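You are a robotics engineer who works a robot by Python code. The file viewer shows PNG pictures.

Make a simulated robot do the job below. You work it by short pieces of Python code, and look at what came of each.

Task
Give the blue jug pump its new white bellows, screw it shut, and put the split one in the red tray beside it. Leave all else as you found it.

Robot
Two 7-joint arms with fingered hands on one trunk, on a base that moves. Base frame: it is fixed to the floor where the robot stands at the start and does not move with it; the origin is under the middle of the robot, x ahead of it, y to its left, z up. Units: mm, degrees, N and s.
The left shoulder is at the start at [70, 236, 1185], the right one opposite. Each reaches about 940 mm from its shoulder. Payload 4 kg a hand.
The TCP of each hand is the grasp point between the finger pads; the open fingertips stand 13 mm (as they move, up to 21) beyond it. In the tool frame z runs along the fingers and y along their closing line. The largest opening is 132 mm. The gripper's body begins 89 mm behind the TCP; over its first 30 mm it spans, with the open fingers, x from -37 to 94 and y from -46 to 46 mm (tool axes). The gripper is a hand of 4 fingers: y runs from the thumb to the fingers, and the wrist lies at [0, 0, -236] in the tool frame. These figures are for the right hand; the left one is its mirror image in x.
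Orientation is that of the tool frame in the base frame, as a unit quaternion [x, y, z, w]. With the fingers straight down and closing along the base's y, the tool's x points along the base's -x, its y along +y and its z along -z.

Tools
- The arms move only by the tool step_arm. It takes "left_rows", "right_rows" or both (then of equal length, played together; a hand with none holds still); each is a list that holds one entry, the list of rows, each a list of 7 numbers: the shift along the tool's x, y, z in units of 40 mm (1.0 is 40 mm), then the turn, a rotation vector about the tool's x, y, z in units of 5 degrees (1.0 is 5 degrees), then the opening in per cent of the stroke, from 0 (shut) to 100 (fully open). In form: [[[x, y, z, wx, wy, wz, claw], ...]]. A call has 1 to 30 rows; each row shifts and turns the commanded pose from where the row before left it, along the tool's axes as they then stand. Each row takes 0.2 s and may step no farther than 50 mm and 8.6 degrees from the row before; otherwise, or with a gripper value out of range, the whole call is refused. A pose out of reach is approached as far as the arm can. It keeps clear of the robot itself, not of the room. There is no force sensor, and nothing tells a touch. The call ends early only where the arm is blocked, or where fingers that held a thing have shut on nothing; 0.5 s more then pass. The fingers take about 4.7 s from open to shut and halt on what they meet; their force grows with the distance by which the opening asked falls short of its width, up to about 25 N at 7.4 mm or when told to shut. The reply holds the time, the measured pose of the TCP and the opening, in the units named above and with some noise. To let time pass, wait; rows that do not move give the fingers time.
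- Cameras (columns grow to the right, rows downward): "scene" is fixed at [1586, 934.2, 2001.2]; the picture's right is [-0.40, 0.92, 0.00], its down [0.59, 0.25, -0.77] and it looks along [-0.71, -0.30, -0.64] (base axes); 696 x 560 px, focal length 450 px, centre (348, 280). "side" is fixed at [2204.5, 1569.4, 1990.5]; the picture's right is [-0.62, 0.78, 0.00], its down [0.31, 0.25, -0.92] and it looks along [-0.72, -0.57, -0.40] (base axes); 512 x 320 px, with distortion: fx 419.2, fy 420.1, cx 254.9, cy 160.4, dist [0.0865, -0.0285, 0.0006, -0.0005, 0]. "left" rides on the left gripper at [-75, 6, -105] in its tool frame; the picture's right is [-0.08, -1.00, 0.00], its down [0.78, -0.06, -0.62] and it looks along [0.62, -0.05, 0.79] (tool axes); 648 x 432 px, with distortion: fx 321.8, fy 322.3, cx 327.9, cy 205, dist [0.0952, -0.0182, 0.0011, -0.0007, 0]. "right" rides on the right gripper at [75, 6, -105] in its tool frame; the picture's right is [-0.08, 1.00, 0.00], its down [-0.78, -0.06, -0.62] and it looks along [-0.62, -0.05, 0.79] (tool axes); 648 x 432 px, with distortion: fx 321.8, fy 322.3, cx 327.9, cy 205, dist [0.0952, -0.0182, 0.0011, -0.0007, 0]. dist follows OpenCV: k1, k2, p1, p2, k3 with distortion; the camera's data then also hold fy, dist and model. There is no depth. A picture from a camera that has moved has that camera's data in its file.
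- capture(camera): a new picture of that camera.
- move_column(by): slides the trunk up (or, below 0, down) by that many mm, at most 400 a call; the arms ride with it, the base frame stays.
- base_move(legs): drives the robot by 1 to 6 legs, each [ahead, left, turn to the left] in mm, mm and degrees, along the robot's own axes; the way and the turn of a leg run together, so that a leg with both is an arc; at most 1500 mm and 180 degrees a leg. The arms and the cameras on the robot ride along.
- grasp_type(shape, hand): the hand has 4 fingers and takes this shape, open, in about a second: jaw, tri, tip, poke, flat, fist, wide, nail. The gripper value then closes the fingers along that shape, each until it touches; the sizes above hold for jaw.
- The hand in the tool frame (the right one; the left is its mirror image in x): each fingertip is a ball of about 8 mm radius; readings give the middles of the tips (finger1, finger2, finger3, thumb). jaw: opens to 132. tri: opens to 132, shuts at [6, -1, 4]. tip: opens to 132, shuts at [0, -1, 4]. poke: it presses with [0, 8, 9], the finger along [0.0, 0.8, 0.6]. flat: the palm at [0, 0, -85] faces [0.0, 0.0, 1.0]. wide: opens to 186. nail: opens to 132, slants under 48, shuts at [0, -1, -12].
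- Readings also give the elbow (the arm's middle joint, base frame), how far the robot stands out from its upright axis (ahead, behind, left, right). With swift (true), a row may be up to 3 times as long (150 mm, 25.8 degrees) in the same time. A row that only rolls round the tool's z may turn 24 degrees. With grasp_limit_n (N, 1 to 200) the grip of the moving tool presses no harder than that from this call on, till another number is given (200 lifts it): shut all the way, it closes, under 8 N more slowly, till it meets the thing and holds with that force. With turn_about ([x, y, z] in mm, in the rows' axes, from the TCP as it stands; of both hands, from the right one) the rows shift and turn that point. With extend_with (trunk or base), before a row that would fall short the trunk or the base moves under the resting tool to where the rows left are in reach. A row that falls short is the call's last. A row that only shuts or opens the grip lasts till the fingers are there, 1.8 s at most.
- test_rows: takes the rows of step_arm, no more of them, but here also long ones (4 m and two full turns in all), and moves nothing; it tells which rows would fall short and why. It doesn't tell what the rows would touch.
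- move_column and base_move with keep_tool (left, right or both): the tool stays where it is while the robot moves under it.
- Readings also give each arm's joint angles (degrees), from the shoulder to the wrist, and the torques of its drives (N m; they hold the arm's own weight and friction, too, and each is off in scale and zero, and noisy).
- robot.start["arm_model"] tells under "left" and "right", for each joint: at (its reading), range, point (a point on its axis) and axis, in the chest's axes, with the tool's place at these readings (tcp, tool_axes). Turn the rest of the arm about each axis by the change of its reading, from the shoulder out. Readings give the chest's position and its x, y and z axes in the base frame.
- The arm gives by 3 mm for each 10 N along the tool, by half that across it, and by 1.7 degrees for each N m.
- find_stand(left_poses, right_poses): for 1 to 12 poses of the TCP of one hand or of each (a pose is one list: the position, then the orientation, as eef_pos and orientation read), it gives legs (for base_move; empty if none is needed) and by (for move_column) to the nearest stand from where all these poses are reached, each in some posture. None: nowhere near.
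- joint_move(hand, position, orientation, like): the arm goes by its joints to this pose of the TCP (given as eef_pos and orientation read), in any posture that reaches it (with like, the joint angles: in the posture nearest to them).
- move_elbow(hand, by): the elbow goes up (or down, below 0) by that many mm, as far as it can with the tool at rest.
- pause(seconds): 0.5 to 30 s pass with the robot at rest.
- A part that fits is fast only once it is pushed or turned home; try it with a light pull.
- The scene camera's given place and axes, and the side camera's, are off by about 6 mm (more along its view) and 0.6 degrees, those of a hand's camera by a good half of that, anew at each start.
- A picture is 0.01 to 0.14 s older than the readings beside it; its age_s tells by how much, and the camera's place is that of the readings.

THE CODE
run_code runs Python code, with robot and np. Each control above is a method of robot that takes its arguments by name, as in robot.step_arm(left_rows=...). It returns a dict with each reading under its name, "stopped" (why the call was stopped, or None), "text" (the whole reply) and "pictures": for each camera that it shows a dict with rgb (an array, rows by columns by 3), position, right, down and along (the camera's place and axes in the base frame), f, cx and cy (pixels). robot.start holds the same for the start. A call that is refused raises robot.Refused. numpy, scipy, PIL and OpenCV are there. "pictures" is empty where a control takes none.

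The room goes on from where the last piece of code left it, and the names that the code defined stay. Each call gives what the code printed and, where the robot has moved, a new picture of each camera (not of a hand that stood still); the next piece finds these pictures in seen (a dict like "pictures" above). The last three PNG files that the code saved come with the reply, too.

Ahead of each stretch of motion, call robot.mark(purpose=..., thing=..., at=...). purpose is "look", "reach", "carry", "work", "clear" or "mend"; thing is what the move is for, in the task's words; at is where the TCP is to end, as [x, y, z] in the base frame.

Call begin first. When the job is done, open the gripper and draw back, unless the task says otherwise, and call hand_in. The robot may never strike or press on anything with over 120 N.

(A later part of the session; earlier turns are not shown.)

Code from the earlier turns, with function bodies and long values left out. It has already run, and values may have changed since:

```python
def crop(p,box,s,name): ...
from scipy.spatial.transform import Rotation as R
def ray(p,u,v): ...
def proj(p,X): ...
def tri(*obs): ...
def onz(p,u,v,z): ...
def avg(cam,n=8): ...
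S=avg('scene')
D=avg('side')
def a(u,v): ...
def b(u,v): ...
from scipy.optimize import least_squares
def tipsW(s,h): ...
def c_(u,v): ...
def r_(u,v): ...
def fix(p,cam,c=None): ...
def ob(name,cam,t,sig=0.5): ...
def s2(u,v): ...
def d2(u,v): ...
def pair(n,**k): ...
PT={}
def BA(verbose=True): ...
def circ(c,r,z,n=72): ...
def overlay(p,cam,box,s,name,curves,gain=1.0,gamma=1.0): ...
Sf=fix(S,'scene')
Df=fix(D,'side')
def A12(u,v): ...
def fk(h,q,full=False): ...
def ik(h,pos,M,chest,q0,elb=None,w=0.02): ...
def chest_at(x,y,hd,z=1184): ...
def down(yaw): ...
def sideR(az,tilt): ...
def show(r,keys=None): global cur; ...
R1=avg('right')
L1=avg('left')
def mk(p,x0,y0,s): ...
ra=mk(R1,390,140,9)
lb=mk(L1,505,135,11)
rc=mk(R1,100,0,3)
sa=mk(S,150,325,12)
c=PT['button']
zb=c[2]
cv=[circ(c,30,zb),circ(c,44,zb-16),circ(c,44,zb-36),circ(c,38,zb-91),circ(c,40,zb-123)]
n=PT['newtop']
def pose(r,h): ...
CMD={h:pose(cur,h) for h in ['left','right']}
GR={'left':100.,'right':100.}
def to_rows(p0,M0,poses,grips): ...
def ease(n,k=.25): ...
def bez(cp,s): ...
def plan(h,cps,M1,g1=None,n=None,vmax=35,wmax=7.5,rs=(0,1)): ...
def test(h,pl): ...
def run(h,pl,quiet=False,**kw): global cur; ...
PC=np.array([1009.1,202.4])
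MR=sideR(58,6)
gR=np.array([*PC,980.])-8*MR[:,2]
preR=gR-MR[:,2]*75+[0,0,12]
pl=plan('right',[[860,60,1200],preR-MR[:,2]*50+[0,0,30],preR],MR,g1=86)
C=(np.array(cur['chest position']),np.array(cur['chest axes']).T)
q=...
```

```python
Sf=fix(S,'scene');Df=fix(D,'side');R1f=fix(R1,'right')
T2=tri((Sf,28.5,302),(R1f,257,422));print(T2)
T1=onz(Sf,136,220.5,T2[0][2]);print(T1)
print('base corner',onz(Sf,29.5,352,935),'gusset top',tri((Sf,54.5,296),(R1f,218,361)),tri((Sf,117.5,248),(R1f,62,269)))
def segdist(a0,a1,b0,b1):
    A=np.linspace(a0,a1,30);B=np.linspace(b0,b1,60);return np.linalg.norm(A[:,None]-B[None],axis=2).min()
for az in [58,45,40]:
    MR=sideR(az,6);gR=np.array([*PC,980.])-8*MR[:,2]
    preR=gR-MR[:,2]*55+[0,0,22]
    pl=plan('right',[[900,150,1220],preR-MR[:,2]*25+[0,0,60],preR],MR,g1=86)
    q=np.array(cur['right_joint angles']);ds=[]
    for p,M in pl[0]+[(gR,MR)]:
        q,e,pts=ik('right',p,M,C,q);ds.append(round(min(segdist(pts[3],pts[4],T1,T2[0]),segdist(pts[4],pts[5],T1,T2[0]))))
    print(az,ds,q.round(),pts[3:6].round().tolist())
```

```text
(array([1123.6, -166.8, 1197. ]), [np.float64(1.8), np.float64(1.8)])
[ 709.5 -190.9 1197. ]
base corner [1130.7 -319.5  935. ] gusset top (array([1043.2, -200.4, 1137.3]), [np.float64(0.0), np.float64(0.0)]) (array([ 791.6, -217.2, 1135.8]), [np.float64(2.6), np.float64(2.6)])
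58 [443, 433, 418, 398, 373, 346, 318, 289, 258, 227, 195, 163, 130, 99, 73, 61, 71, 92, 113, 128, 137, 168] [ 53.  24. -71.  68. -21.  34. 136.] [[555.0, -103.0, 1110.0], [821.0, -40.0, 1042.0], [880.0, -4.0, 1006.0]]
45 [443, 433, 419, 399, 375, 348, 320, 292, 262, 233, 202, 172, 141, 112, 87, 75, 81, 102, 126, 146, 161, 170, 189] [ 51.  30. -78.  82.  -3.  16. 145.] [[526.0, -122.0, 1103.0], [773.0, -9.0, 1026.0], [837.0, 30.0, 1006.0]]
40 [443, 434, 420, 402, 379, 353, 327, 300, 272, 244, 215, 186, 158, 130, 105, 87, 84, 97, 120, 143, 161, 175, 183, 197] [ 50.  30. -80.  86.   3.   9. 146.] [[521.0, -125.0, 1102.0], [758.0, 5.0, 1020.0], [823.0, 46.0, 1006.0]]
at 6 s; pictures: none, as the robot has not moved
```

```python
def hand_pts(h,w):
    sx=1 if h=='right' else -1;P=[]
    for x in (-23,0,23):
        for t in np.linspace(0,1,6): P.append([x,(w/2+8)*(1-t)+35*t+(12*np.sin(np.pi*t)),5*(1-t)-85*t,10])
    for t in np.linspace(0,1,6): P.append([0,-((w/2+10)*(1-t)+35*t+12*np.sin(np.pi*t)),5*(1-t)-85*t,11])
    for x in(-37,37):
        for y in(-43,43):
            for z in(-88,-135): P.append([x,y,z,3])
    P.append([sx*75,6,-105,22]);P.append([0,0,-180,42]);P.append([0,0,-236,50])
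    return np.array(P,float)
def sd_cyl(X,c,r,z0,z1):
    a_=np.linalg.norm(X[:,:2]-c[:2],axis=1)-r;b_=np.maximum(z0-X[:,2],X[:,2]-z1)
    return np.minimum(np.maximum(a_,b_),0)+np.hypot(np.maximum(a_,0),np.maximum(b_,0))
def sd_box(X,c,half,yaw):
    Y=np.abs((X-c)@R.from_euler('z',yaw,degrees=True).as_matrix())-half
    return np.linalg.norm(np.maximum(Y,0),axis=1)+np.minimum(Y.max(1),0)
TRAY=(np.array([851,243,951.]),np.array([65,75,17.]),3.6)
def clear(h,p,M,w):
    H=hand_pts(h,w);X=H[:,:3]@M.T+p;r_=H[:,3]
    return dict(body=round((sd_cyl(X,PC,42,935,1058)-r_).min()),lugs=round((sd_cyl(X,PC,58,1022,1042)-r_).min()),tray=round((sd_box(X,*TRAY)-r_).min()),mat=round((X[:,2]-r_).min()-935))
MR=sideR(54,6);gR=np.array([*PC,980.])-8*MR[:,2]
preR=gR-MR[:,2]*48+[0,0,10]
p0,M0=CMD['right']
def Mof(az,tilt,roll): return sideR(az,tilt)@R.from_euler('z',roll,degrees=True).as_matrix()
print(np.degrees(R.from_matrix(M0.T@Mof(20,90,-138)).as_rotvec()))
N=30;poses=[]
for s in ease(N,.2):
    p=bez([p0,[840,130,1250],[950,120,1090],[968,142,1015],preR],s)
    e=bez([[20,90,-138],[20,80,-80],[25,55,-10],[30,18,0],[50,7,0]],s)
    poses.append((p,Mof(*e)))
pl=(poses,[100]*N)
rows=np.array(to_rows(p0,M0,*pl));print((np.linalg.norm(rows[:,:3],axis=1)*40).max(),(np.linalg.norm(rows[:,3:6],axis=1)*5).max())
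q=np.array(cur['right_joint angles'])
for p,M in poses+[(gR,MR)]:
    q,e,pts=ik('right',p,M,C,q)
    alt=[]
    for dz in(-120,120):
        q2,e2,pt2=ik('right',p,M,C,q,elb=pts[3][2]+dz);alt.append(round(segdist(pt2[3],pt2[4],T1,T2[0])))
    print(p.round(),q.round(),round(e,1),round(min(segdist(pts[3],pts[4],T1,T2[0]),segdist(pts[4],pts[5],T1,T2[0]))),alt,clear('right',p,M,132))
test('right',pl)
```

```text
[-0.15615329 -0.20302524 -0.01332833]
21.027768902458956 9.285558275083606
[ 734.  148. 1287.] [ 144.   19. -102.  105.  -83.   50.   86.] 0.0 446 [443, 504] {'body': 280, 'lugs': 283, 'tray': 305, 'mat': 336}
[ 740.  147. 1285.] [ 143.   19. -102.  105.  -83.   49.   90.] 0.0 441 [438, 499] {'body': 271, 'lugs': 275, 'tray': 303, 'mat': 333}
[ 750.  145. 1280.] [ 142.   19. -102.  104.  -83.   47.   95.] 0.0 434 [429, 492] {'body': 260, 'lugs': 265, 'tray': 299, 'mat': 327}
[ 763.  143. 1273.] [ 140.   20. -101.  104.  -82.   45.  102.] 0.0 425 [416, 483] {'body': 247, 'lugs': 252, 'tray': 294, 'mat': 318}
[ 778.  141. 1264.] [ 138.   20. -101.  103.  -81.   41.  110.] 0.0 412 [399, 473] {'body': 231, 'lugs': 238, 'tray': 287, 'mat': 306}
[ 794.  139. 1252.] [ 135.   21. -101.  104.  -79.   37.  120.] 0.0 397 [377, 461] {'body': 215, 'lugs': 223, 'tray': 272, 'mat': 291}
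[ 810.  137. 1239.] [ 133.   22. -100.  104.  -77.   33.  129.] 0.0 381 [353, 447] {'body': 201, 'lugs': 210, 'tray': 252, 'mat': 274}
[ 826.  135. 1225.] [ 130.   23. -100.  105.  -75.   28.  138.] 0.0 364 [328, 433] {'body': 187, 'lugs': 196, 'tray': 231, 'mat': 257}
[ 841.  134. 1210.] [127.  25. -99. 106. -73.  23. 146.] 0.0 346 [300, 417] {'body': 171, 'lugs': 182, 'tray': 210, 'mat': 238}
[ 855.  133. 1195.] [124.  26. -99. 107. -70.  18. 154.] 0.0 328 [270, 399] {'body': 157, 'lugs': 169, 'tray': 190, 'mat': 220}
[ 869.  132. 1180.] [121.  28. -99. 108. -67.  13. 161.] 0.0 308 [239, 376] {'body': 145, 'lugs': 156, 'tray': 171, 'mat': 203}
[ 882.  132. 1164.] [118.  30. -99. 109. -64.   8. 167.] 0.0 288 [207, 330] {'body': 132, 'lugs': 143, 'tray': 154, 'mat': 186}
[ 894.  131. 1148.] [114.  31. -99. 110. -60.   3. 172.] 0.0 267 [177, 270] {'body': 120, 'lugs': 129, 'tray': 137, 'mat': 170}
[ 905.  132. 1133.] [101.  34. -86. 110. -66.  -6. 172.] 0.0 212 [150, 215] {'body': 109, 'lugs': 112, 'tray': 123, 'mat': 156}
[ 915.  132. 1118.] [ 91.  35. -79. 111. -66. -12. 172.] 0.0 177 [134, 180] {'body': 98, 'lugs': 92, 'tray': 109, 'mat': 142}
[ 924.  133. 1103.] [ 86.  37. -78. 111. -60. -16. 172.] 0.0 161 [131, 163] {'body': 85, 'lugs': 75, 'tray': 97, 'mat': 130}
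[ 933.  134. 1089.] [ 82.  39. -78. 111. -53. -18. 171.] 0.0 146 [132, 153] {'body': 72, 'lugs': 59, 'tray': 86, 'mat': 119}
[ 940.  135. 1076.] [ 77.  41. -78. 111. -46. -19. 168.] 0.0 133 [133, 144] {'body': 61, 'lugs': 47, 'tray': 76, 'mat': 109}
[ 947.  137. 1063.] [ 73.  42. -78. 110. -38. -18. 165.] 0.0 124 [135, 135] {'body': 52, 'lugs': 37, 'tray': 67, 'mat': 100}
[ 953.  139. 1052.] [ 69.  43. -78. 109. -31. -17. 161.] 0.0 119 [139, 126] {'body': 46, 'lugs': 30, 'tray': 59, 'mat': 92}
[ 958.  141. 1041.] [ 65.  43. -78. 107. -24. -14. 158.] 0.0 119 [145, 117] {'body': 40, 'lugs': 24, 'tray': 51, 'mat': 82}
[ 962.  143. 1031.] [ 62.  43. -78. 105. -19.  -9. 155.] 0.0 123 [153, 109] {'body': 37, 'lugs': 21, 'tray': 44, 'mat': 69}
[ 966.  145. 1023.] [ 59.  43. -78. 102. -15.  -5. 153.] 0.0 130 [162, 105] {'body': 34, 'lugs': 19, 'tray': 38, 'mat': 58}
[ 969.  148. 1015.] [ 57.  42. -78.  99. -11.   1. 151.] 0.0 138 [169, 104] {'body': 33, 'lugs': 19, 'tray': 32, 'mat': 49}
[ 972.  150. 1009.] [ 55.  41. -78.  95.  -9.   6. 150.] 0.0 145 [176, 103] {'body': 33, 'lugs': 21, 'tray': 27, 'mat': 41}
[ 973.  153. 1004.] [ 54.  39. -78.  92.  -8.  12. 148.] 0.0 150 [181, 103] {'body': 33, 'lugs': 23, 'tray': 23, 'mat': 36}
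[ 975.  154. 1000.] [ 54.  38. -78.  89.  -7.  16. 148.] 0.0 153 [184, 106] {'body': 34, 'lugs': 26, 'tray': 21, 'mat': 32}
[975. 156. 998.] [ 54.  37. -78.  87.  -7.  19. 147.] 0.0 155 [186, 107] {'body': 34, 'lugs': 26, 'tray': 18, 'mat': 30}
[976. 157. 997.] [ 54.  37. -78.  85.  -7.  22. 147.] 0.0 156 [187, 109] {'body': 35, 'lugs': 24, 'tray': 17, 'mat': 28}
[976. 157. 996.] [ 54.  36. -79.  85.  -7.  23. 147.] 0.0 156 [187, 110] {'body': 35, 'lugs': 24, 'tray': 16, 'mat': 27}
[1004.  196.  981.] [ 56.  27. -80.  74.  -7.  29. 145.] 0.0 165 [215, 124] {'body': 22, 'lugs': 14, 'tray': 8, 'mat': 12}
every row is in reach
right fingertips at the last pose, as now bent (base frame): [[1037.0, 114.0, 1021.0], [1035.0, 112.0, 998.0], [1034.0, 110.0, 975.0], [921.0, 207.0, 998.0]]
at 6 s; pictures: scene, side
```

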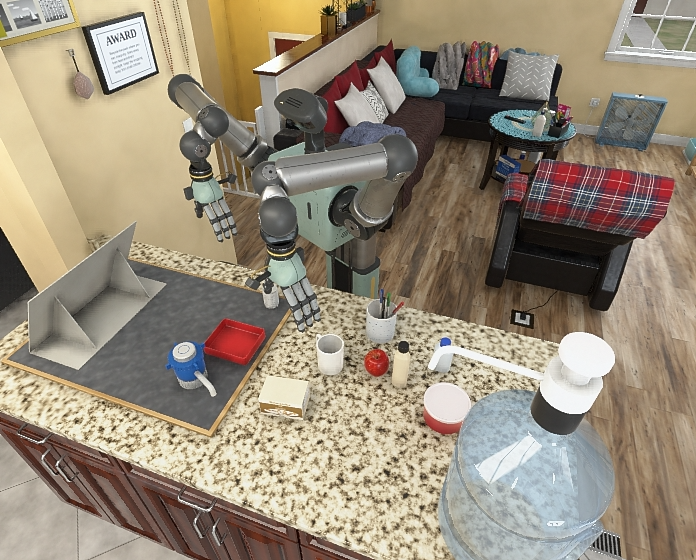

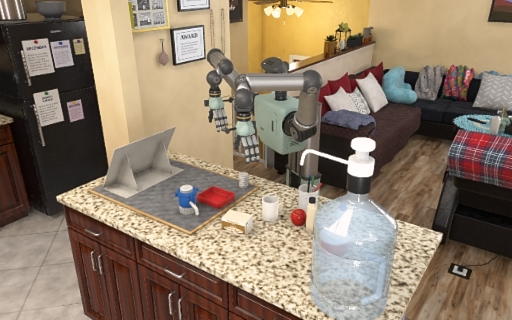

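```python
N=28;poses=[]
for s in ease(N,.12):
    p=bez([p0,[840,130,1250],[950,125,1090],[968,144,1015],preR],s)
    e=bez([[20,90,-138],[20,80,-105],[25,55,-55],[30,18,-18],[50,7,0]],s)
    poses.append((p,Mof(*e)))
rows=np.array(to_rows(p0,M0,poses,[100]*N));mx=(np.linalg.norm(rows[:,3:6],axis=1)*5).max();print(mx)
q=np.array(cur['right_joint angles']);ok=mx<8.5
for p,M in poses:
    q,e,pts=ik('right',p,M,C,q)
    d=min(segdist(pts[3],pts[4],T1,T2[0]),segdist(pts[4],pts[5],T1,T2[0]));cl=clear('right',p,M,132)
    print(p.round(),q.round(),round(d),cl,pts[3].round())
    ok&=(d>105)and min(cl.values())>12 and q[6]<170
print(ok)
def armclear(r):
    Cc=(np.array(r['chest position']),np.array(r['chest axes']).T)
    pts=fk('right',r['right_joint angles'],True)[2]@Cc[1].T+Cc[0]
    return pts[3:6].round().tolist(),round(min(segdist(pts[3],pts[4],T1,T2[0]),segdist(pts[4],pts[5],T1,T2[0])))
if ok:
    robot.mark(purpose='reach',thing='blue jug pump body',at=gR.round().tolist())
    r=run('right',(poses[:16],[100]*16));print(armclear(r))
posesR=poses
```

```text
6.835454244527015
[ 735.  148. 1287.] [ 144.   19. -102.  105.  -83.   50.   86.] 445 {'body': 279, 'lugs': 282, 'tray': 305, 'mat': 336} [ 508.  -49. 1568.]
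[ 745.  146. 1283.] [ 143.   19. -102.  105.  -83.   48.   89.] 439 {'body': 268, 'lugs': 272, 'tray': 301, 'mat': 330} [ 513.  -51. 1564.]
[ 760.  144. 1275.] [ 141.   19. -102.  104.  -81.   46.   94.] 429 {'body': 252, 'lugs': 257, 'tray': 294, 'mat': 320} [ 520.  -56. 1557.]
[ 777.  141. 1264.] [ 139.   20. -102.  104.  -80.   42.  100.] 416 {'body': 234, 'lugs': 241, 'tray': 286, 'mat': 307} [ 527.  -63. 1548.]
[ 794.  139. 1252.] [ 136.   21. -102.  104.  -78.   38.  106.] 402 {'body': 217, 'lugs': 225, 'tray': 275, 'mat': 292} [ 533.  -70. 1538.]
[ 810.  138. 1239.] [ 134.   22. -102.  104.  -76.   34.  112.] 386 {'body': 201, 'lugs': 210, 'tray': 256, 'mat': 276} [ 539.  -79. 1526.]
[ 826.  136. 1225.] [ 131.   23. -101.  105.  -73.   29.  119.] 370 {'body': 186, 'lugs': 196, 'tray': 236, 'mat': 257} [ 545.  -89. 1513.]
[ 841.  135. 1211.] [ 129.   24. -101.  106.  -71.   24.  125.] 353 {'body': 172, 'lugs': 182, 'tray': 215, 'mat': 238} [ 549.  -99. 1499.]
[ 855.  134. 1195.] [ 126.   26. -101.  107.  -68.   19.  131.] 335 {'body': 157, 'lugs': 168, 'tray': 194, 'mat': 219} [ 552. -109. 1484.]
[ 869.  134. 1180.] [ 123.   27. -101.  108.  -65.   14.  137.] 316 {'body': 143, 'lugs': 155, 'tray': 173, 'mat': 199} [ 555. -120. 1468.]
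[ 881.  134. 1164.] [ 120.   29. -101.  110.  -62.    9.  141.] 295 {'body': 130, 'lugs': 143, 'tray': 153, 'mat': 180} [ 556. -131. 1451.]
[ 893.  134. 1148.] [ 116.   31. -102.  111.  -58.    4.  146.] 274 {'body': 118, 'lugs': 130, 'tray': 133, 'mat': 161} [ 556. -142. 1432.]
[ 905.  134. 1133.] [ 113.   33. -102.  112.  -54.   -1.  149.] 252 {'body': 106, 'lugs': 117, 'tray': 114, 'mat': 143} [ 555. -153. 1412.]
[ 915.  134. 1118.] [ 109.   35. -102.  112.  -50.   -6.  151.] 228 {'body': 95, 'lugs': 99, 'tray': 96, 'mat': 127} [ 553. -163. 1390.]
[ 924.  135. 1103.] [ 105.   37. -102.  113.  -44.  -10.  152.] 204 {'body': 84, 'lugs': 82, 'tray': 80, 'mat': 112} [ 549. -172. 1368.]
[ 933.  136. 1089.] [ 100.   39. -102.  113.  -38.  -13.  152.] 180 {'body': 74, 'lugs': 68, 'tray': 65, 'mat': 98} [ 544. -181. 1345.]
[ 940.  138. 1076.] [  96.   40. -102.  112.  -31.  -15.  151.] 158 {'body': 65, 'lugs': 56, 'tray': 54, 'mat': 87} [ 538. -187. 1321.]
[ 947.  139. 1063.] [  91.   42. -102.  111.  -24.  -15.  150.] 138 {'body': 57, 'lugs': 45, 'tray': 44, 'mat': 77} [ 532. -192. 1299.]
[ 953.  141. 1052.] [  87.   42. -102.  110.  -17.  -14.  149.] 123 {'body': 50, 'lugs': 37, 'tray': 36, 'mat': 69} [ 526. -194. 1277.]
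[ 958.  143. 1041.] [  83.   43. -102.  108.  -11.  -12.  148.] 114 {'body': 46, 'lugs': 32, 'tray': 29, 'mat': 62} [ 522. -195. 1257.]
[ 962.  145. 1031.] [  79.   43. -101.  105.   -6.   -8.  147.] 112 {'body': 40, 'lugs': 29, 'tray': 24, 'mat': 57} [ 518. -193. 1239.]
[ 966.  147. 1022.] [  75.   42. -101.  102.   -1.   -4.  148.] 114 {'body': 37, 'lugs': 28, 'tray': 20, 'mat': 53} [ 517. -190. 1222.]
[ 969.  149. 1015.] [  72.   42. -100.   99.    3.    1.  149.] 119 {'body': 35, 'lugs': 28, 'tray': 18, 'mat': 51} [ 516. -186. 1207.]
[ 972.  151. 1008.] [ 69.  41. -99.  95.   5.   7. 151.] 125 {'body': 34, 'lugs': 28, 'tray': 17, 'mat': 49} [ 517. -181. 1194.]
[ 974.  153. 1003.] [ 67.  39. -99.  92.   7.  12. 153.] 131 {'body': 34, 'lugs': 27, 'tray': 16, 'mat': 41} [ 520. -175. 1182.]
[975. 155. 999.] [ 65.  38. -98.  88.   8.  18. 155.] 135 {'body': 34, 'lugs': 25, 'tray': 16, 'mat': 34} [ 523. -170. 1174.]
[976. 157. 997.] [ 65.  37. -97.  86.   9.  21. 156.] 137 {'body': 35, 'lugs': 24, 'tray': 16, 'mat': 29} [ 526. -166. 1169.]
[976. 157. 996.] [ 64.  37. -97.  84.   9.  23. 157.] 137 {'body': 35, 'lugs': 24, 'tray': 16, 'mat': 27} [ 528. -164. 1167.]
True
right t 10.4 pos [ 932.4  135.1 1091.2] err [-0.3 -1.3  2.1] rot err [-0.4 -0.2  0.1] w 131.7 q [103.4, 38.5, -105.5, 113.7, -36.2, -12.8, 153.4] tau [19.54, 0.83, 10.0, -1.52, 1.36, -0.47, 0.39] stopped None
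([[541.0, -180.0, 1358.0], [739.0, 15.0, 1310.0], [777.0, 53.0, 1253.0]], 188)
at 10 s; pictures: scene, right, side
```

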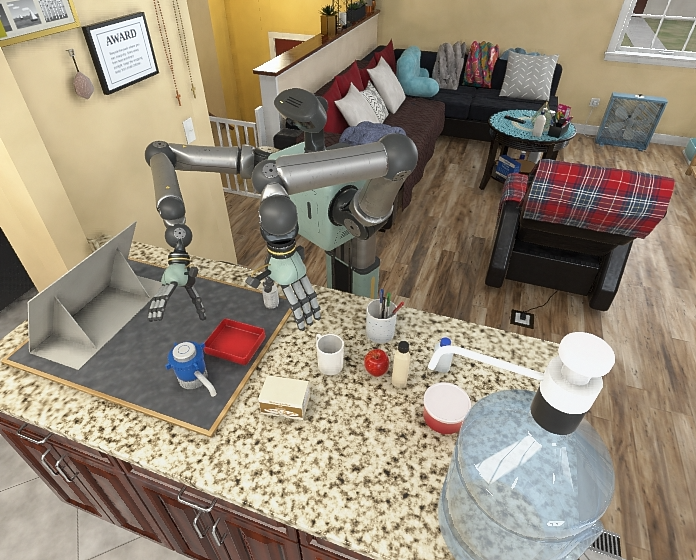

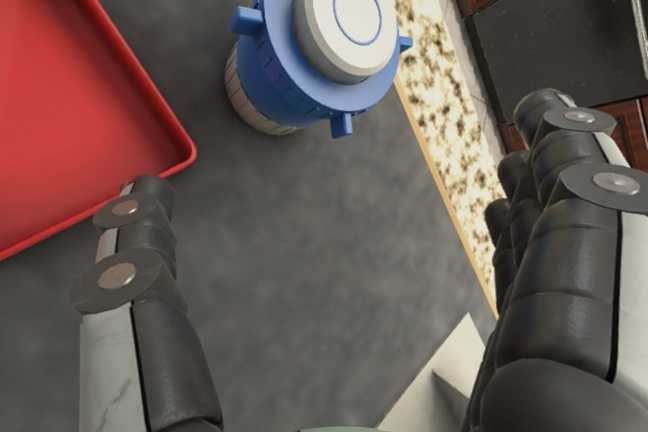

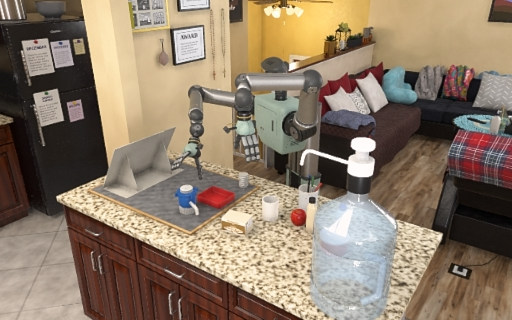

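```python
R2=avg('right',4)
r=run('right',(posesR[16:],[100]*12));print(armclear(r))
R3=avg('right',4)
def pumpcv(c,dz=0): return [circ(c,30,1056+dz),circ(c,45,1041+dz),circ(c,45,1021+dz),circ(c,40,967),circ(c,41.5,935)]
overlay(R2,'right',(200,0,440,160),5,'a.png',pumpcv(PC),gamma=.7)
overlay(R3,'right',(0,0,648,432),2,'b.png',pumpcv(PC),gamma=.7)
```

```text
right t 13.3 pos [974.8 155.9 997.9] err [-1.6 -1.4  2. ] rot err [ 0.3 -0.1  0.1] w 131.7 q [66.2, 37.3, -99.8, 85.6, 11.2, 22.7, 158.5] tau [20.06, 2.34, 9.5, 1.75, 1.94, 0.22, 0.23] stopped None
([[528.0, -168.0, 1175.0], [756.0, -60.0, 1048.0], [822.0, -24.0, 1029.0]], 133)
at 13 s; pictures: scene, right, side, a.png, b.png
```

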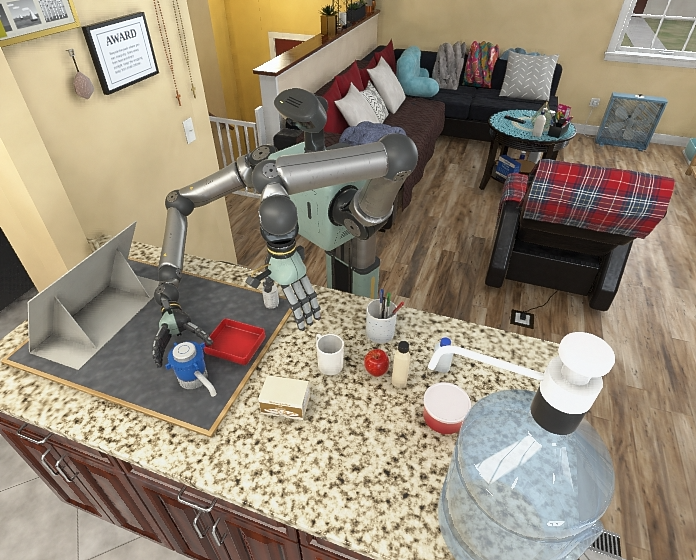

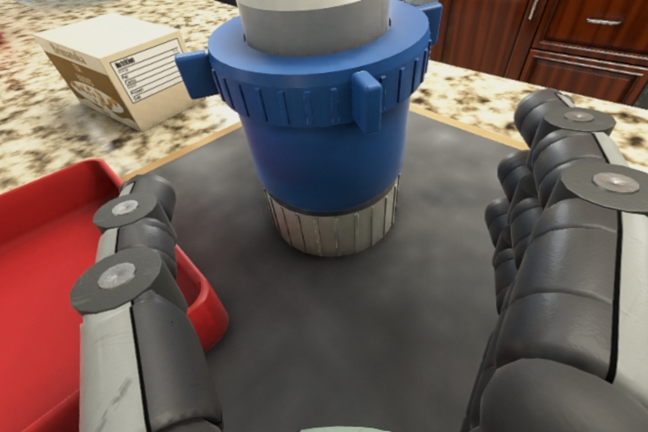

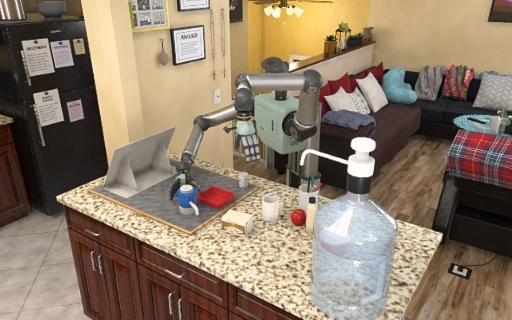

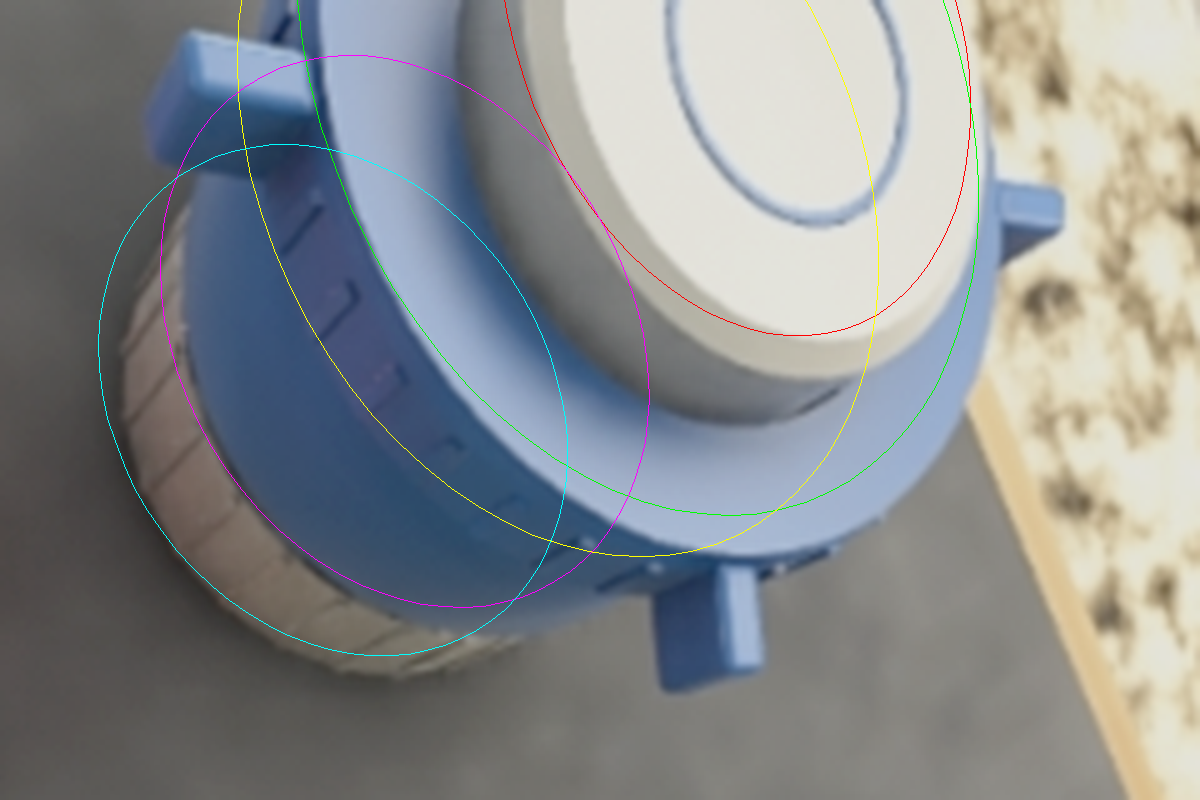

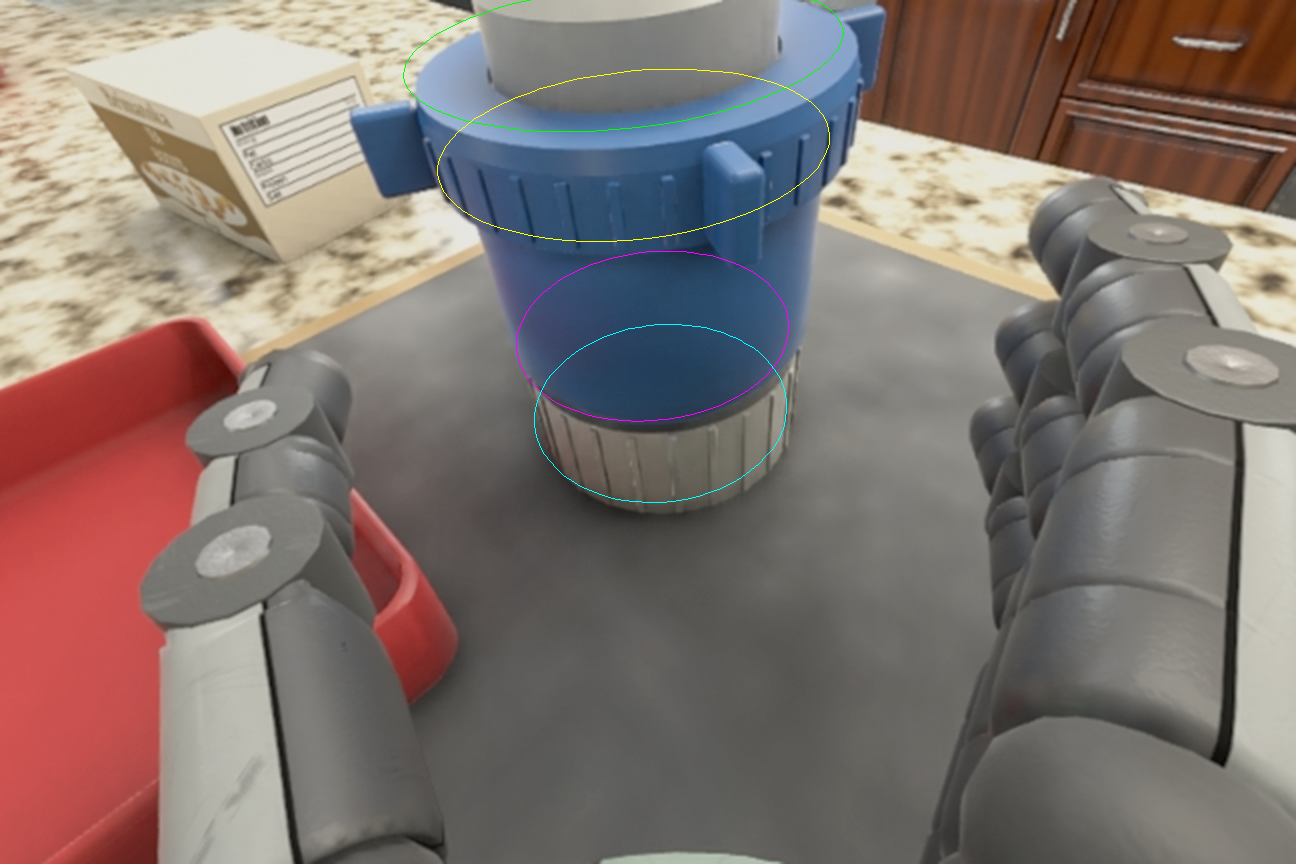

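```python
def fitc(p,cam,uv,z=None,r=None):
    q=fix(p,cam);rs=[ray(q,u,v) for u,v in uv]
    def f(x):
        zz=x[2] if z is None else z;rr=x[2] if r is None else r
        return [np.linalg.norm((o+d*(zz-o[2])/d[2])[:2]-x[:2])-rr for o,d in rs]
    z0=1000 if z is None else z
    m=np.mean([(o+d*(z0-o[2])/d[2])[:2] for o,d in rs],0)
    s=least_squares(f,[*m,40 if r is None else z0]);return s.x.round(1),np.abs(s.fun).max().round(1)
def px(l,x0,y0,s): return [(x0+u/s-.5,y0+v/s-.5) for u,v in l]
top3=px([(430,62),(417,92),(440,124),(500,143),(600,149),(700,137),(780,113),(840,78),(860,42)],0,0,2)
top2=px([(320,50),(335,160),(390,285),(480,410),(600,515),(740,555),(850,530),(940,450),(985,350),(998,260)],200,0,5)
for z in [1038,1041,1044]: print(z,fitc(R3,'right',top3,z=z),fitc(R2,'right',top2,z=z))
bot3=px([(552,470),(600,503),(660,513),(720,503),(770,472),(787,445)],0,0,2)
bot2=px([(125,370),(135,460),(200,560),(300,645),(400,680)],200,0,5)
for z in [932,935,938]: print(z,fitc(R3,'right',bot3,z=z),fitc(R2,'right',bot2,z=z))
R2f=fix(R2,'right');R3f=fix(R3,'right')
print(tri(mk(R2f,200,0,5)(745,668),mk(R3f,0,0,2)(748,172)),tri(mk(R2f,200,0,5)(190,60),mk(R3f,0,0,2)(355,113)),tri(mk(R2f,200,0,5)(1060,207),mk(R3f,0,0,2)(879,9)))
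print(tri((R2f,194,155),mk(R3f,0,0,2)(412,585)))
print(R3['position'],pose(cur,'right')[0]+pose(cur,'right')[1]@[75,6,-105])
```

```text
1038 (array([1011.6,  201.9,   46.2]), np.float64(0.6)) (array([1012.7,  198.9,   46.7]), np.float64(0.6))
1041 (array([1005.4,  193.8,   43.2]), np.float64(0.6)) (array([1010.1,  198.2,   45.8]), np.float64(0.6))
1044 (array([999.3, 185.7,  40.2]), np.float64(0.5)) (array([1007.5,  197.5,   45. ]), np.float64(0.6))
932 (array([1009.8,  200.9,   42.5]), np.float64(0.3)) (array([1017.1,  199.9,   45.8]), np.float64(1.0))
935 (array([1008. ,  198.5,   41.7]), np.float64(0.3)) (array([1015.5,  199.4,   45.2]), np.float64(1.0))
938 (array([1006.2,  196. ,   40.9]), np.float64(0.3)) (array([1013.9,  199. ,   44.7]), np.float64(1.0))
(array([ 987.7,  143.7, 1039.3]), [np.float64(1.0), np.float64(1.0)]) (array([ 956.1,  219.8, 1037.8]), [np.float64(0.1), np.float64(0.1)]) (array([1064.8,  177.8, 1037.9]), [np.float64(1.1), np.float64(1.1)])
(array([917.5, 170.7, 967. ]), [np.float64(0.4), np.float64(0.4)])
[ 917.4   78.5 1084.9] [ 918.20740196   78.6451518  1084.58890515]
at 13 s; pictures: none, as the robot has not moved
```

```python
S2=avg('scene',6)
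def boxcv(p,M,lo,hi):
    c=np.array([[x,y,z] for x in(lo[0],hi[0]) for y in(lo[1],hi[1]) for z in(lo[2],hi[2])],float)
    return c[[0,1,3,2,0,4,5,1,5,7,3,7,6,2,6,4]]@M.T+p
pr,Mr=pose(cur,'right');pl_,Ml=pose(cur,'left')
overlay(S2,'scene',(135,275,235,400),8,'a.png',[[pr+Mr@[75,6,-105]]]+[[t] for t in tipsW(cur,'right')],gamma=.6)
overlay(S2,'scene',(235,230,335,340),8,'b.png',[[pl_+Ml@[-75,6,-105]]]+[[t] for t in tipsW(cur,'left')],gamma=.6)
```

```text
at 13 s; pictures: a.png, b.png
```

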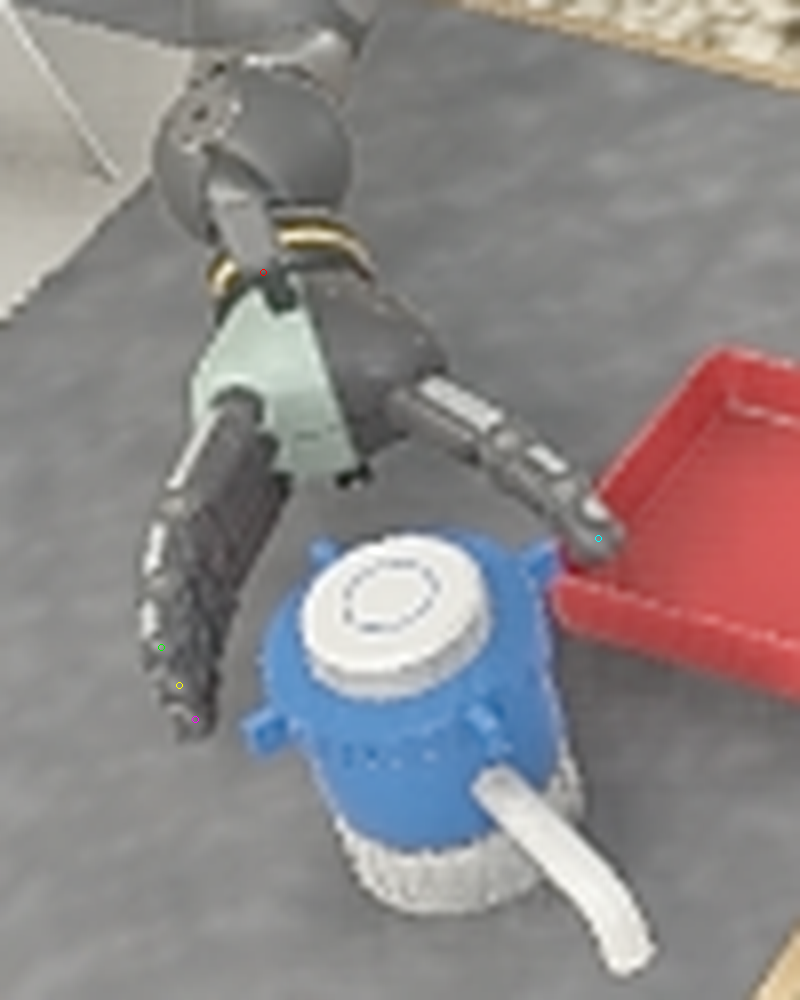

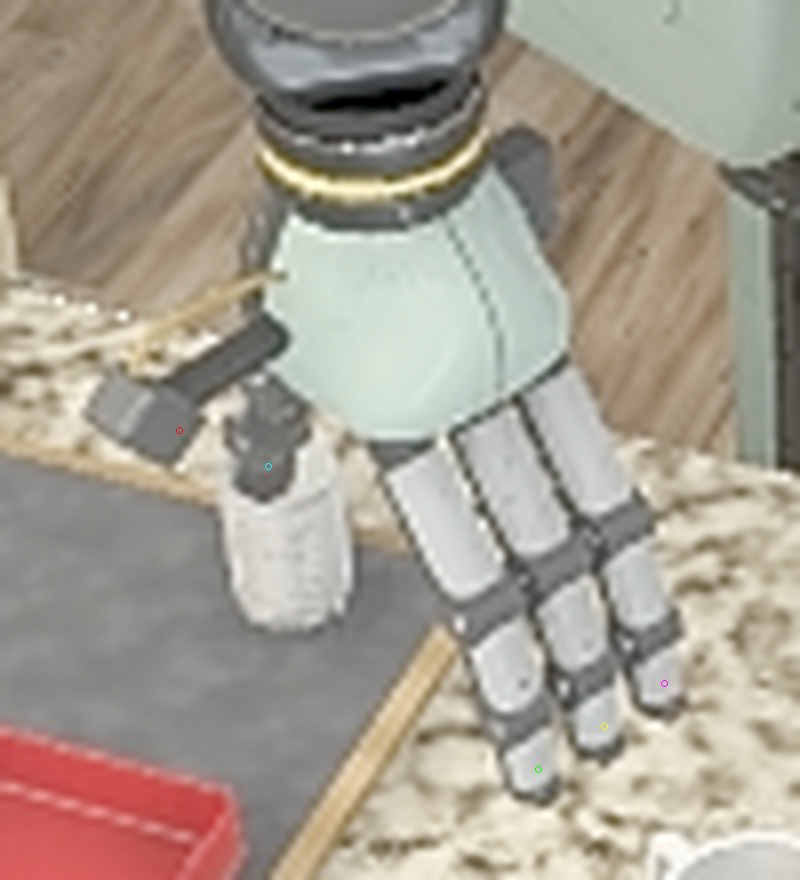

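```python
PC=np.array([1010.3,199.0])
MR=sideR(55,6);gR=np.array([*PC,981.])-2*MR[:,2]
off=np.array([1.2,1.4,-2.0])
robot.mark(purpose='reach',thing='blue jug pump body',at=gR.round().tolist())
pl=plan('right',[gR+off-MR[:,2]*20,gR+off],MR,g1=75,n=7)
r=run('right',pl)
R4=avg('right',4)
def pumpcv(c,dz=0): return [circ(c,30,1040+dz),circ(c,45.5,1039.5+dz),circ(c,45.5,1020+dz),circ(c,40,967),circ(c,42,934)]
overlay(R4,'right',(0,0,648,432),2,'b.png',pumpcv(PC),gamma=.7)
print(r['right_fingertips'])
```

```text
right t 15.1 pos [1008.9  195.8  981.8] err [-1.5 -3.   2.6] rot err [-0.1 -0.  -0.3] w 98.5 q [62.4, 27.2, -93.4, 72.7, 4.6, 30.0, 154.4] tau [21.43, 1.26, 9.05, 2.54, 1.74, 0.2, 0.33] stopped None
[[22.9, 57.6, 5.2], [0.4, 57.9, 5.1], [-23.1, 58.4, 5.3], [0.3, -58.0, 4.3]]
at 15 s; pictures: scene, right, side, b.png
```

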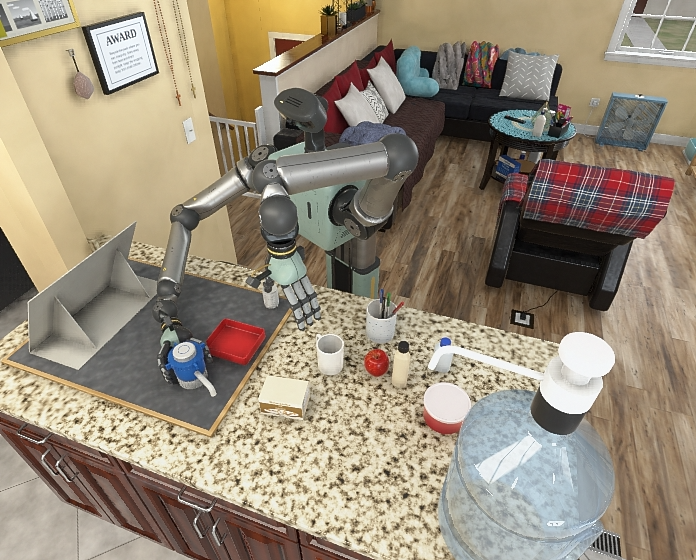

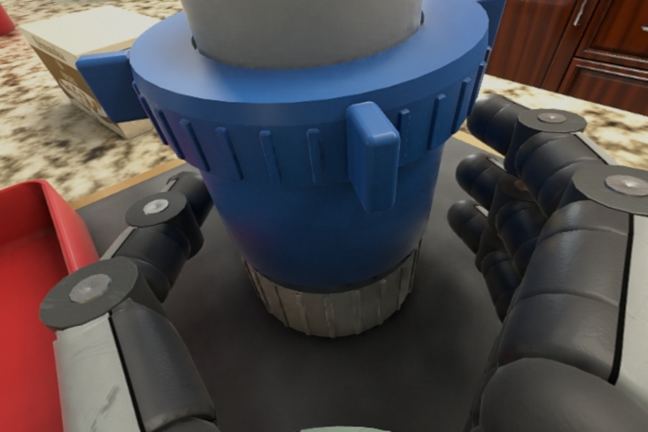

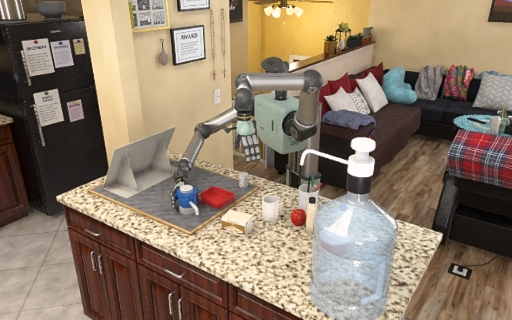

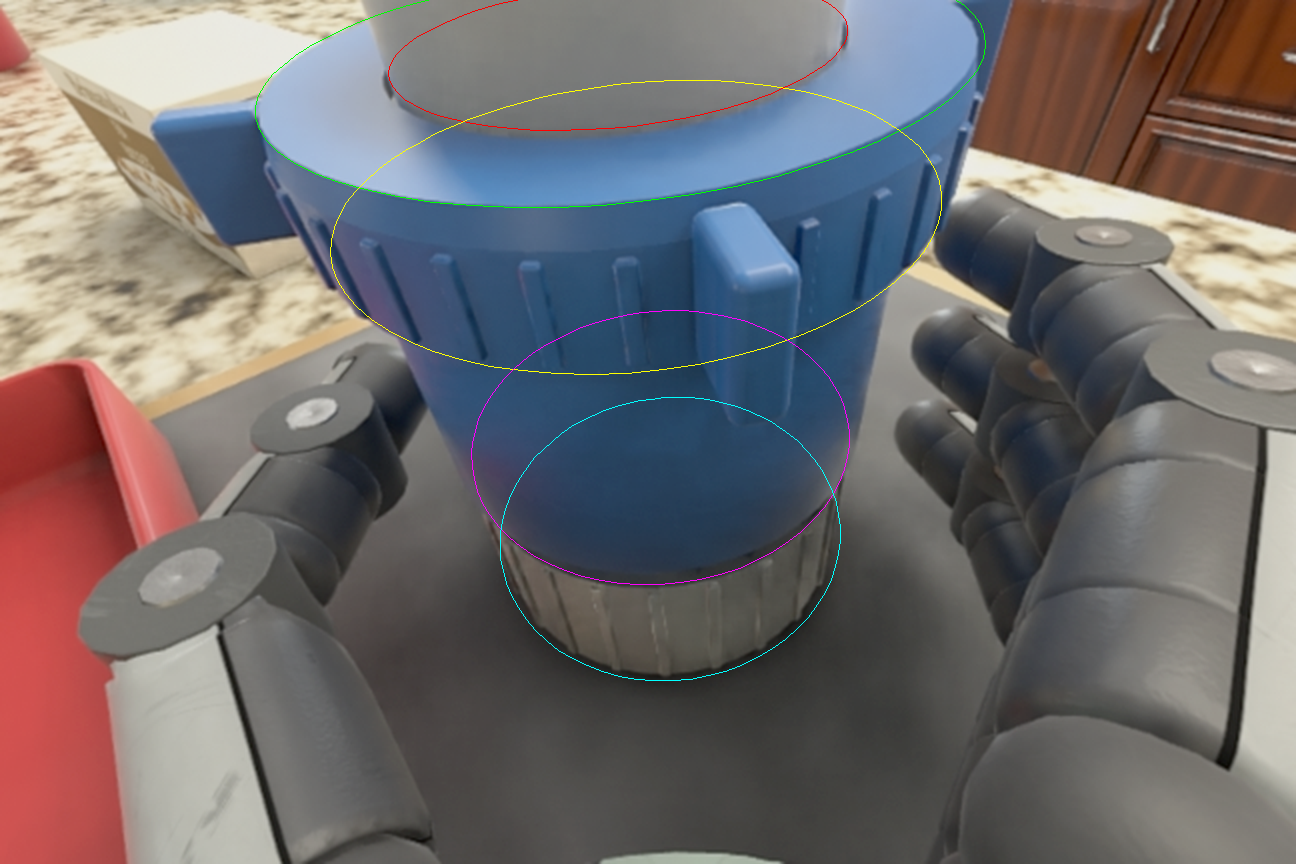

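```python
def grip(h,g,n=1,**kw):
    return run(h,([CMD[h]]*n,[g]*n),**kw)
p,M=CMD['right'];p2=p+3*M[:,2]
r=run('right',([(p2,M),(p2,M)],[70,0]))
print(r['right_fingertips'])
R5=avg('right',4)
overlay(R5,'right',(0,0,648,432),2,'b.png',pumpcv(PC),gamma=.7)
C=(np.array(cur['chest position']),np.array(cur['chest axes']).T)
for z in [1130,1100,1035]:
  for yaw in [23,113,203,293,338]:
    q,e,pts=ik('left',[*PC,z],down(yaw),C,np.r_[115,10,-125,65,-70,35,yaw-195]);print(z,yaw,q.round(),round(e,1),pts[3].round())
```

```text
right t 17.2 pos [1009.9  200.   981.3] err [-2.2 -1.2  2.4] rot err [-0.1  0.1 -0.3] w 74.4 q [62.2, 26.7, -93.3, 72.4, 4.6, 29.7, 154.4] tau [20.59, 1.18, 8.97, 1.83, 1.84, 0.2, 0.34] stopped None
[[23.3, 44.1, 4.8], [0.2, 43.6, 4.7], [-23.3, 43.0, 4.8], [-0.7, -50.9, 4.0]]
1130 23 [ 120.    4. -129.   61.  -73.   44. -172.] 0.0 [ 812.  424. 1459.]
1130 113 [ 119.    4. -127.   60.  -76.   42.  -84.] 0.0 [ 815.  424. 1454.]
1130 203 [ 119.    4. -127.   60.  -76.   42.    6.] 0.0 [ 815.  424. 1454.]
1130 293 [ 119.    4. -127.   60.  -76.   42.   96.] 0.0 [ 815.  424. 1454.]
1130 338 [ 119.    4. -127.   60.  -76.   42.  141.] 0.0 [ 815.  424. 1454.]
1100 23 [ 117.    5. -126.   62.  -74.   39. -171.] 0.0 [ 824.  429. 1439.]
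1100 113 [ 117.    5. -126.   62.  -74.   39.  -81.] 0.0 [ 824.  429. 1439.]
1100 203 [ 117.    5. -126.   62.  -74.   39.    9.] 0.0 [ 824.  429. 1439.]
1100 293 [ 117.    5. -126.   62.  -74.   39.   98.] 0.0 [ 824.  429. 1439.]
1100 338 [ 117.    5. -126.   62.  -74.   39.  144.] 0.0 [ 824.  429. 1439.]
1035 23 [ 111.    7. -125.   64.  -69.   33. -168.] 0.0 [ 839.  432. 1405.]
1035 113 [ 111.    7. -125.   64.  -69.   32.  -78.] 0.0 [ 839.  432. 1405.]
1035 203 [ 111.    7. -125.   64.  -69.   33.   12.] 0.0 [ 839.  432. 1405.]
1035 293 [ 111.    7. -125.   64.  -69.   33.  102.] 0.0 [ 839.  432. 1405.]
1035 338 [ 111.    7. -125.   64.  -69.   33.  147.] 0.0 [ 839.  432. 1405.]
at 17 s; pictures: scene, right, side, b.png
```

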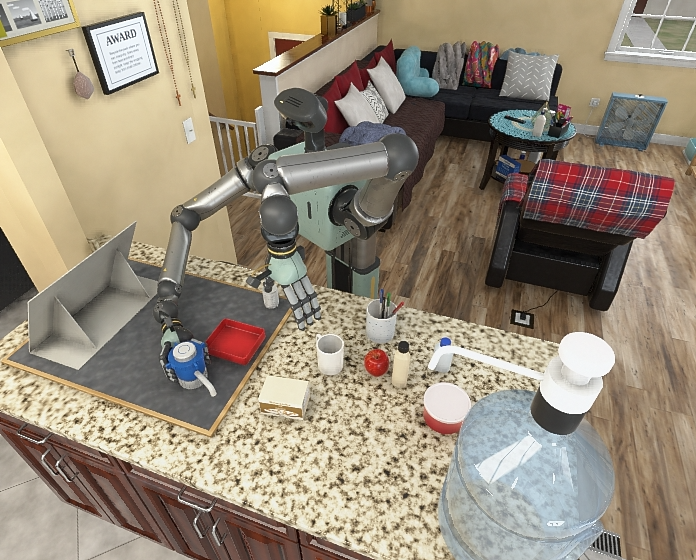

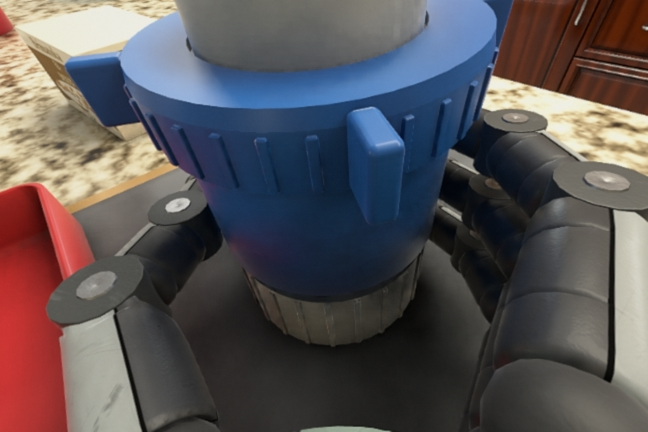

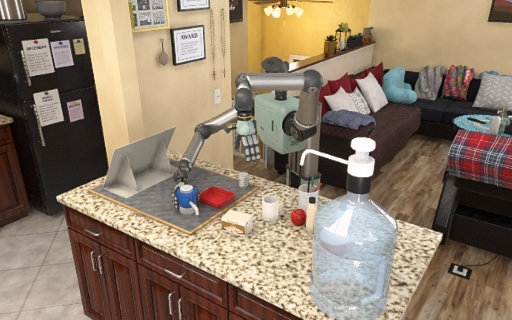

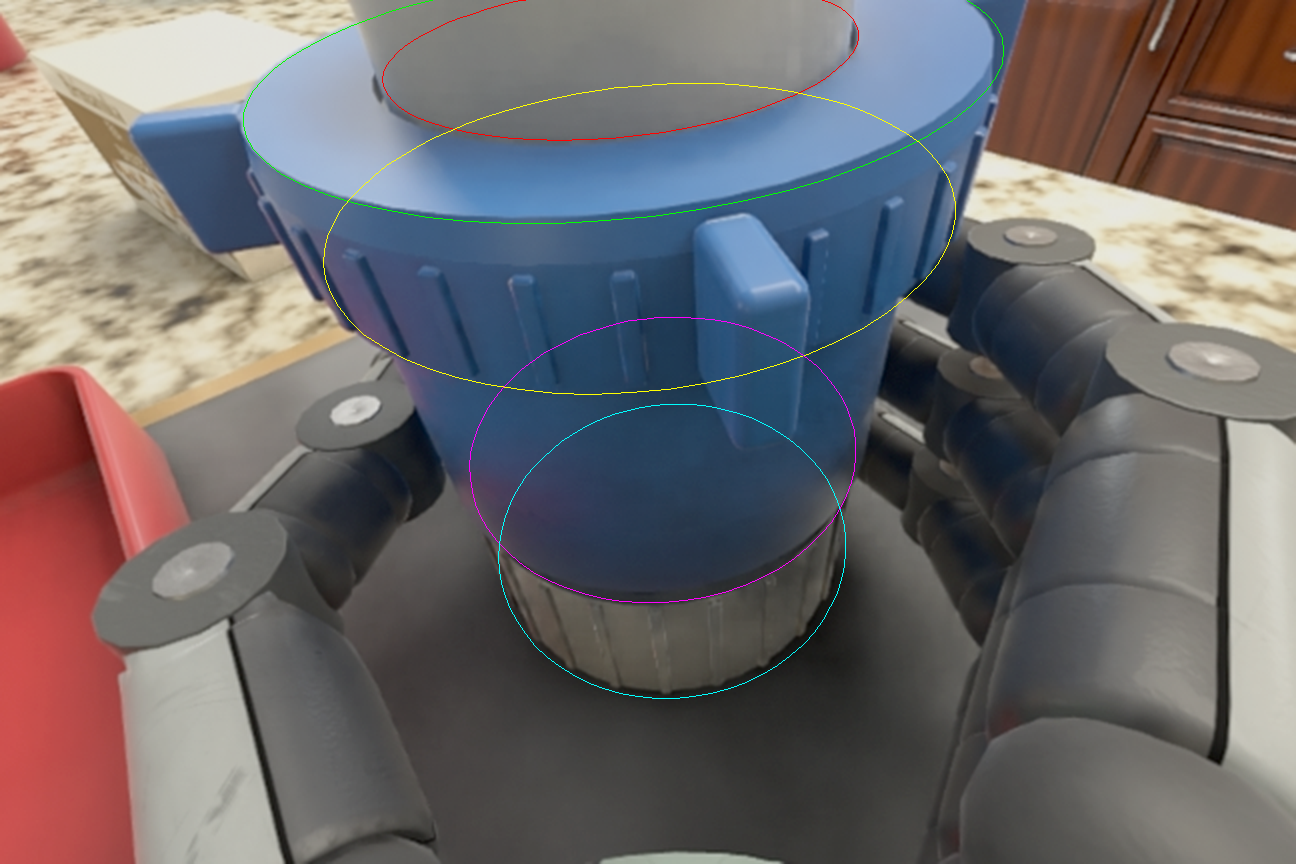

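```python
tgt=np.array([1009.5,201,1135.]);Mt=down(25)
qt,e,pts=ik('left',tgt,Mt,C,np.array([125,0,-142,66,-55,50,-155.]));print(qt.round(),e,pts[3].round())
q0=np.array(cur['left_joint angles'])
for s in np.linspace(0,1,11):
    p,M,pts=fk('left',q0+(qt-q0)*s,True);pts=pts@C[1].T+C[0]
    print((C[1]@p+C[0]).round(),(C[1]@M)[:,2].round(2),pts[3].round(),pts[5].round())
```

```text
[ 127.    1. -142.   68.  -55.   53. -157.] 0.00039494661111576446 [ 791.  422. 1491.]
[ 947.  521. 1304.] [ 0. -0. -1.] [ 689.  671. 1580.] [ 947.  521. 1540.]
[ 959.  626. 1295.] [ 0.06 -0.26 -0.96] [ 653.  766. 1535.] [ 946.  687. 1523.]
[ 961.  682. 1237.] [ 0.08 -0.5  -0.86] [ 636.  832. 1459.] [ 942.  800. 1441.]
[ 967.  669. 1158.] [ 0.05 -0.7  -0.71] [ 649.  861. 1370.] [ 956.  835. 1325.]
[ 977.  592. 1090.] [-0.06 -0.83 -0.55] [ 691.  849. 1293.] [ 991.  789. 1220.]
[ 978.  478. 1051.] [-0.23 -0.87 -0.44] [ 751.  803. 1246.] [1031.  683. 1156.]
[ 961.  359. 1041.] [-0.41 -0.81 -0.43] [ 812.  732. 1239.] [1057.  550. 1143.]
[ 936.  265. 1042.] [-0.53 -0.66 -0.53] [ 857.  648. 1274.] [1062.  421. 1168.]
[ 925.  211. 1047.] [-0.53 -0.45 -0.72] [ 871.  564. 1339.] [1049.  317. 1218.]
[ 950.  193. 1068.] [-0.34 -0.22 -0.91] [ 849.  487. 1417.] [1031.  245. 1284.]
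[1009.  201. 1135.] [-0.  0. -1.] [ 791.  422. 1491.] [1009.  201. 1371.]
at 17 s; pictures: none, as the robot has not moved
```

```python
tgt=np.array([1005,208,1215.]);Mt=down(32)
qt,e,pts=ik('left',tgt,Mt,C,np.array([132,0,-142,63,-60,58,-155.]));print(qt.round(),e,pts[3].round())
robot.mark(purpose='reach',thing='screw cap of the blue jug pump',at=[1010,200,1035])
try:
    r=robot.joint_move(hand='left',position=tgt.tolist(),orientation=R.from_matrix(Mt).as_quat().tolist(),like=qt.tolist());show(r)
    CMD['left']=(tgt,Mt)
except robot.Refused as ex: print('refused',ex)
```

```text
[ 134.   -1. -145.   63.  -61.   63. -157.] 0.0016819619330035224 [ 764.  417. 1522.]
t 24.5 stopped None base [373.0, 348.8, -21.9] chest [378.4, 348.1, 1298.0]
left [1005.1, 208.7, 1215.1] yawY 32.1 z [-0.001 -0.002 -1.   ] w 132.0 q [134.7, -0.3, -143.6, 64.8, -61.6, 61.7, -156.8] tau [21.42, 2.51, 3.53, -6.65, -0.03, -0.03, 0.08] elb [761.8, 424.1, 1526.1]
right [1011.3, 198.9, 981.2] yawY -35.1 z [ 0.572  0.814 -0.107] w 74.3 q [62.3, 26.9, -93.3, 72.7, 4.5, 29.6, 154.4] tau [21.17, 1.92, 8.91, 2.18, 1.7, 0.35, 0.28] elb [566.4, -120.4, 1144.7]
at 25 s; pictures: scene, left, side
```

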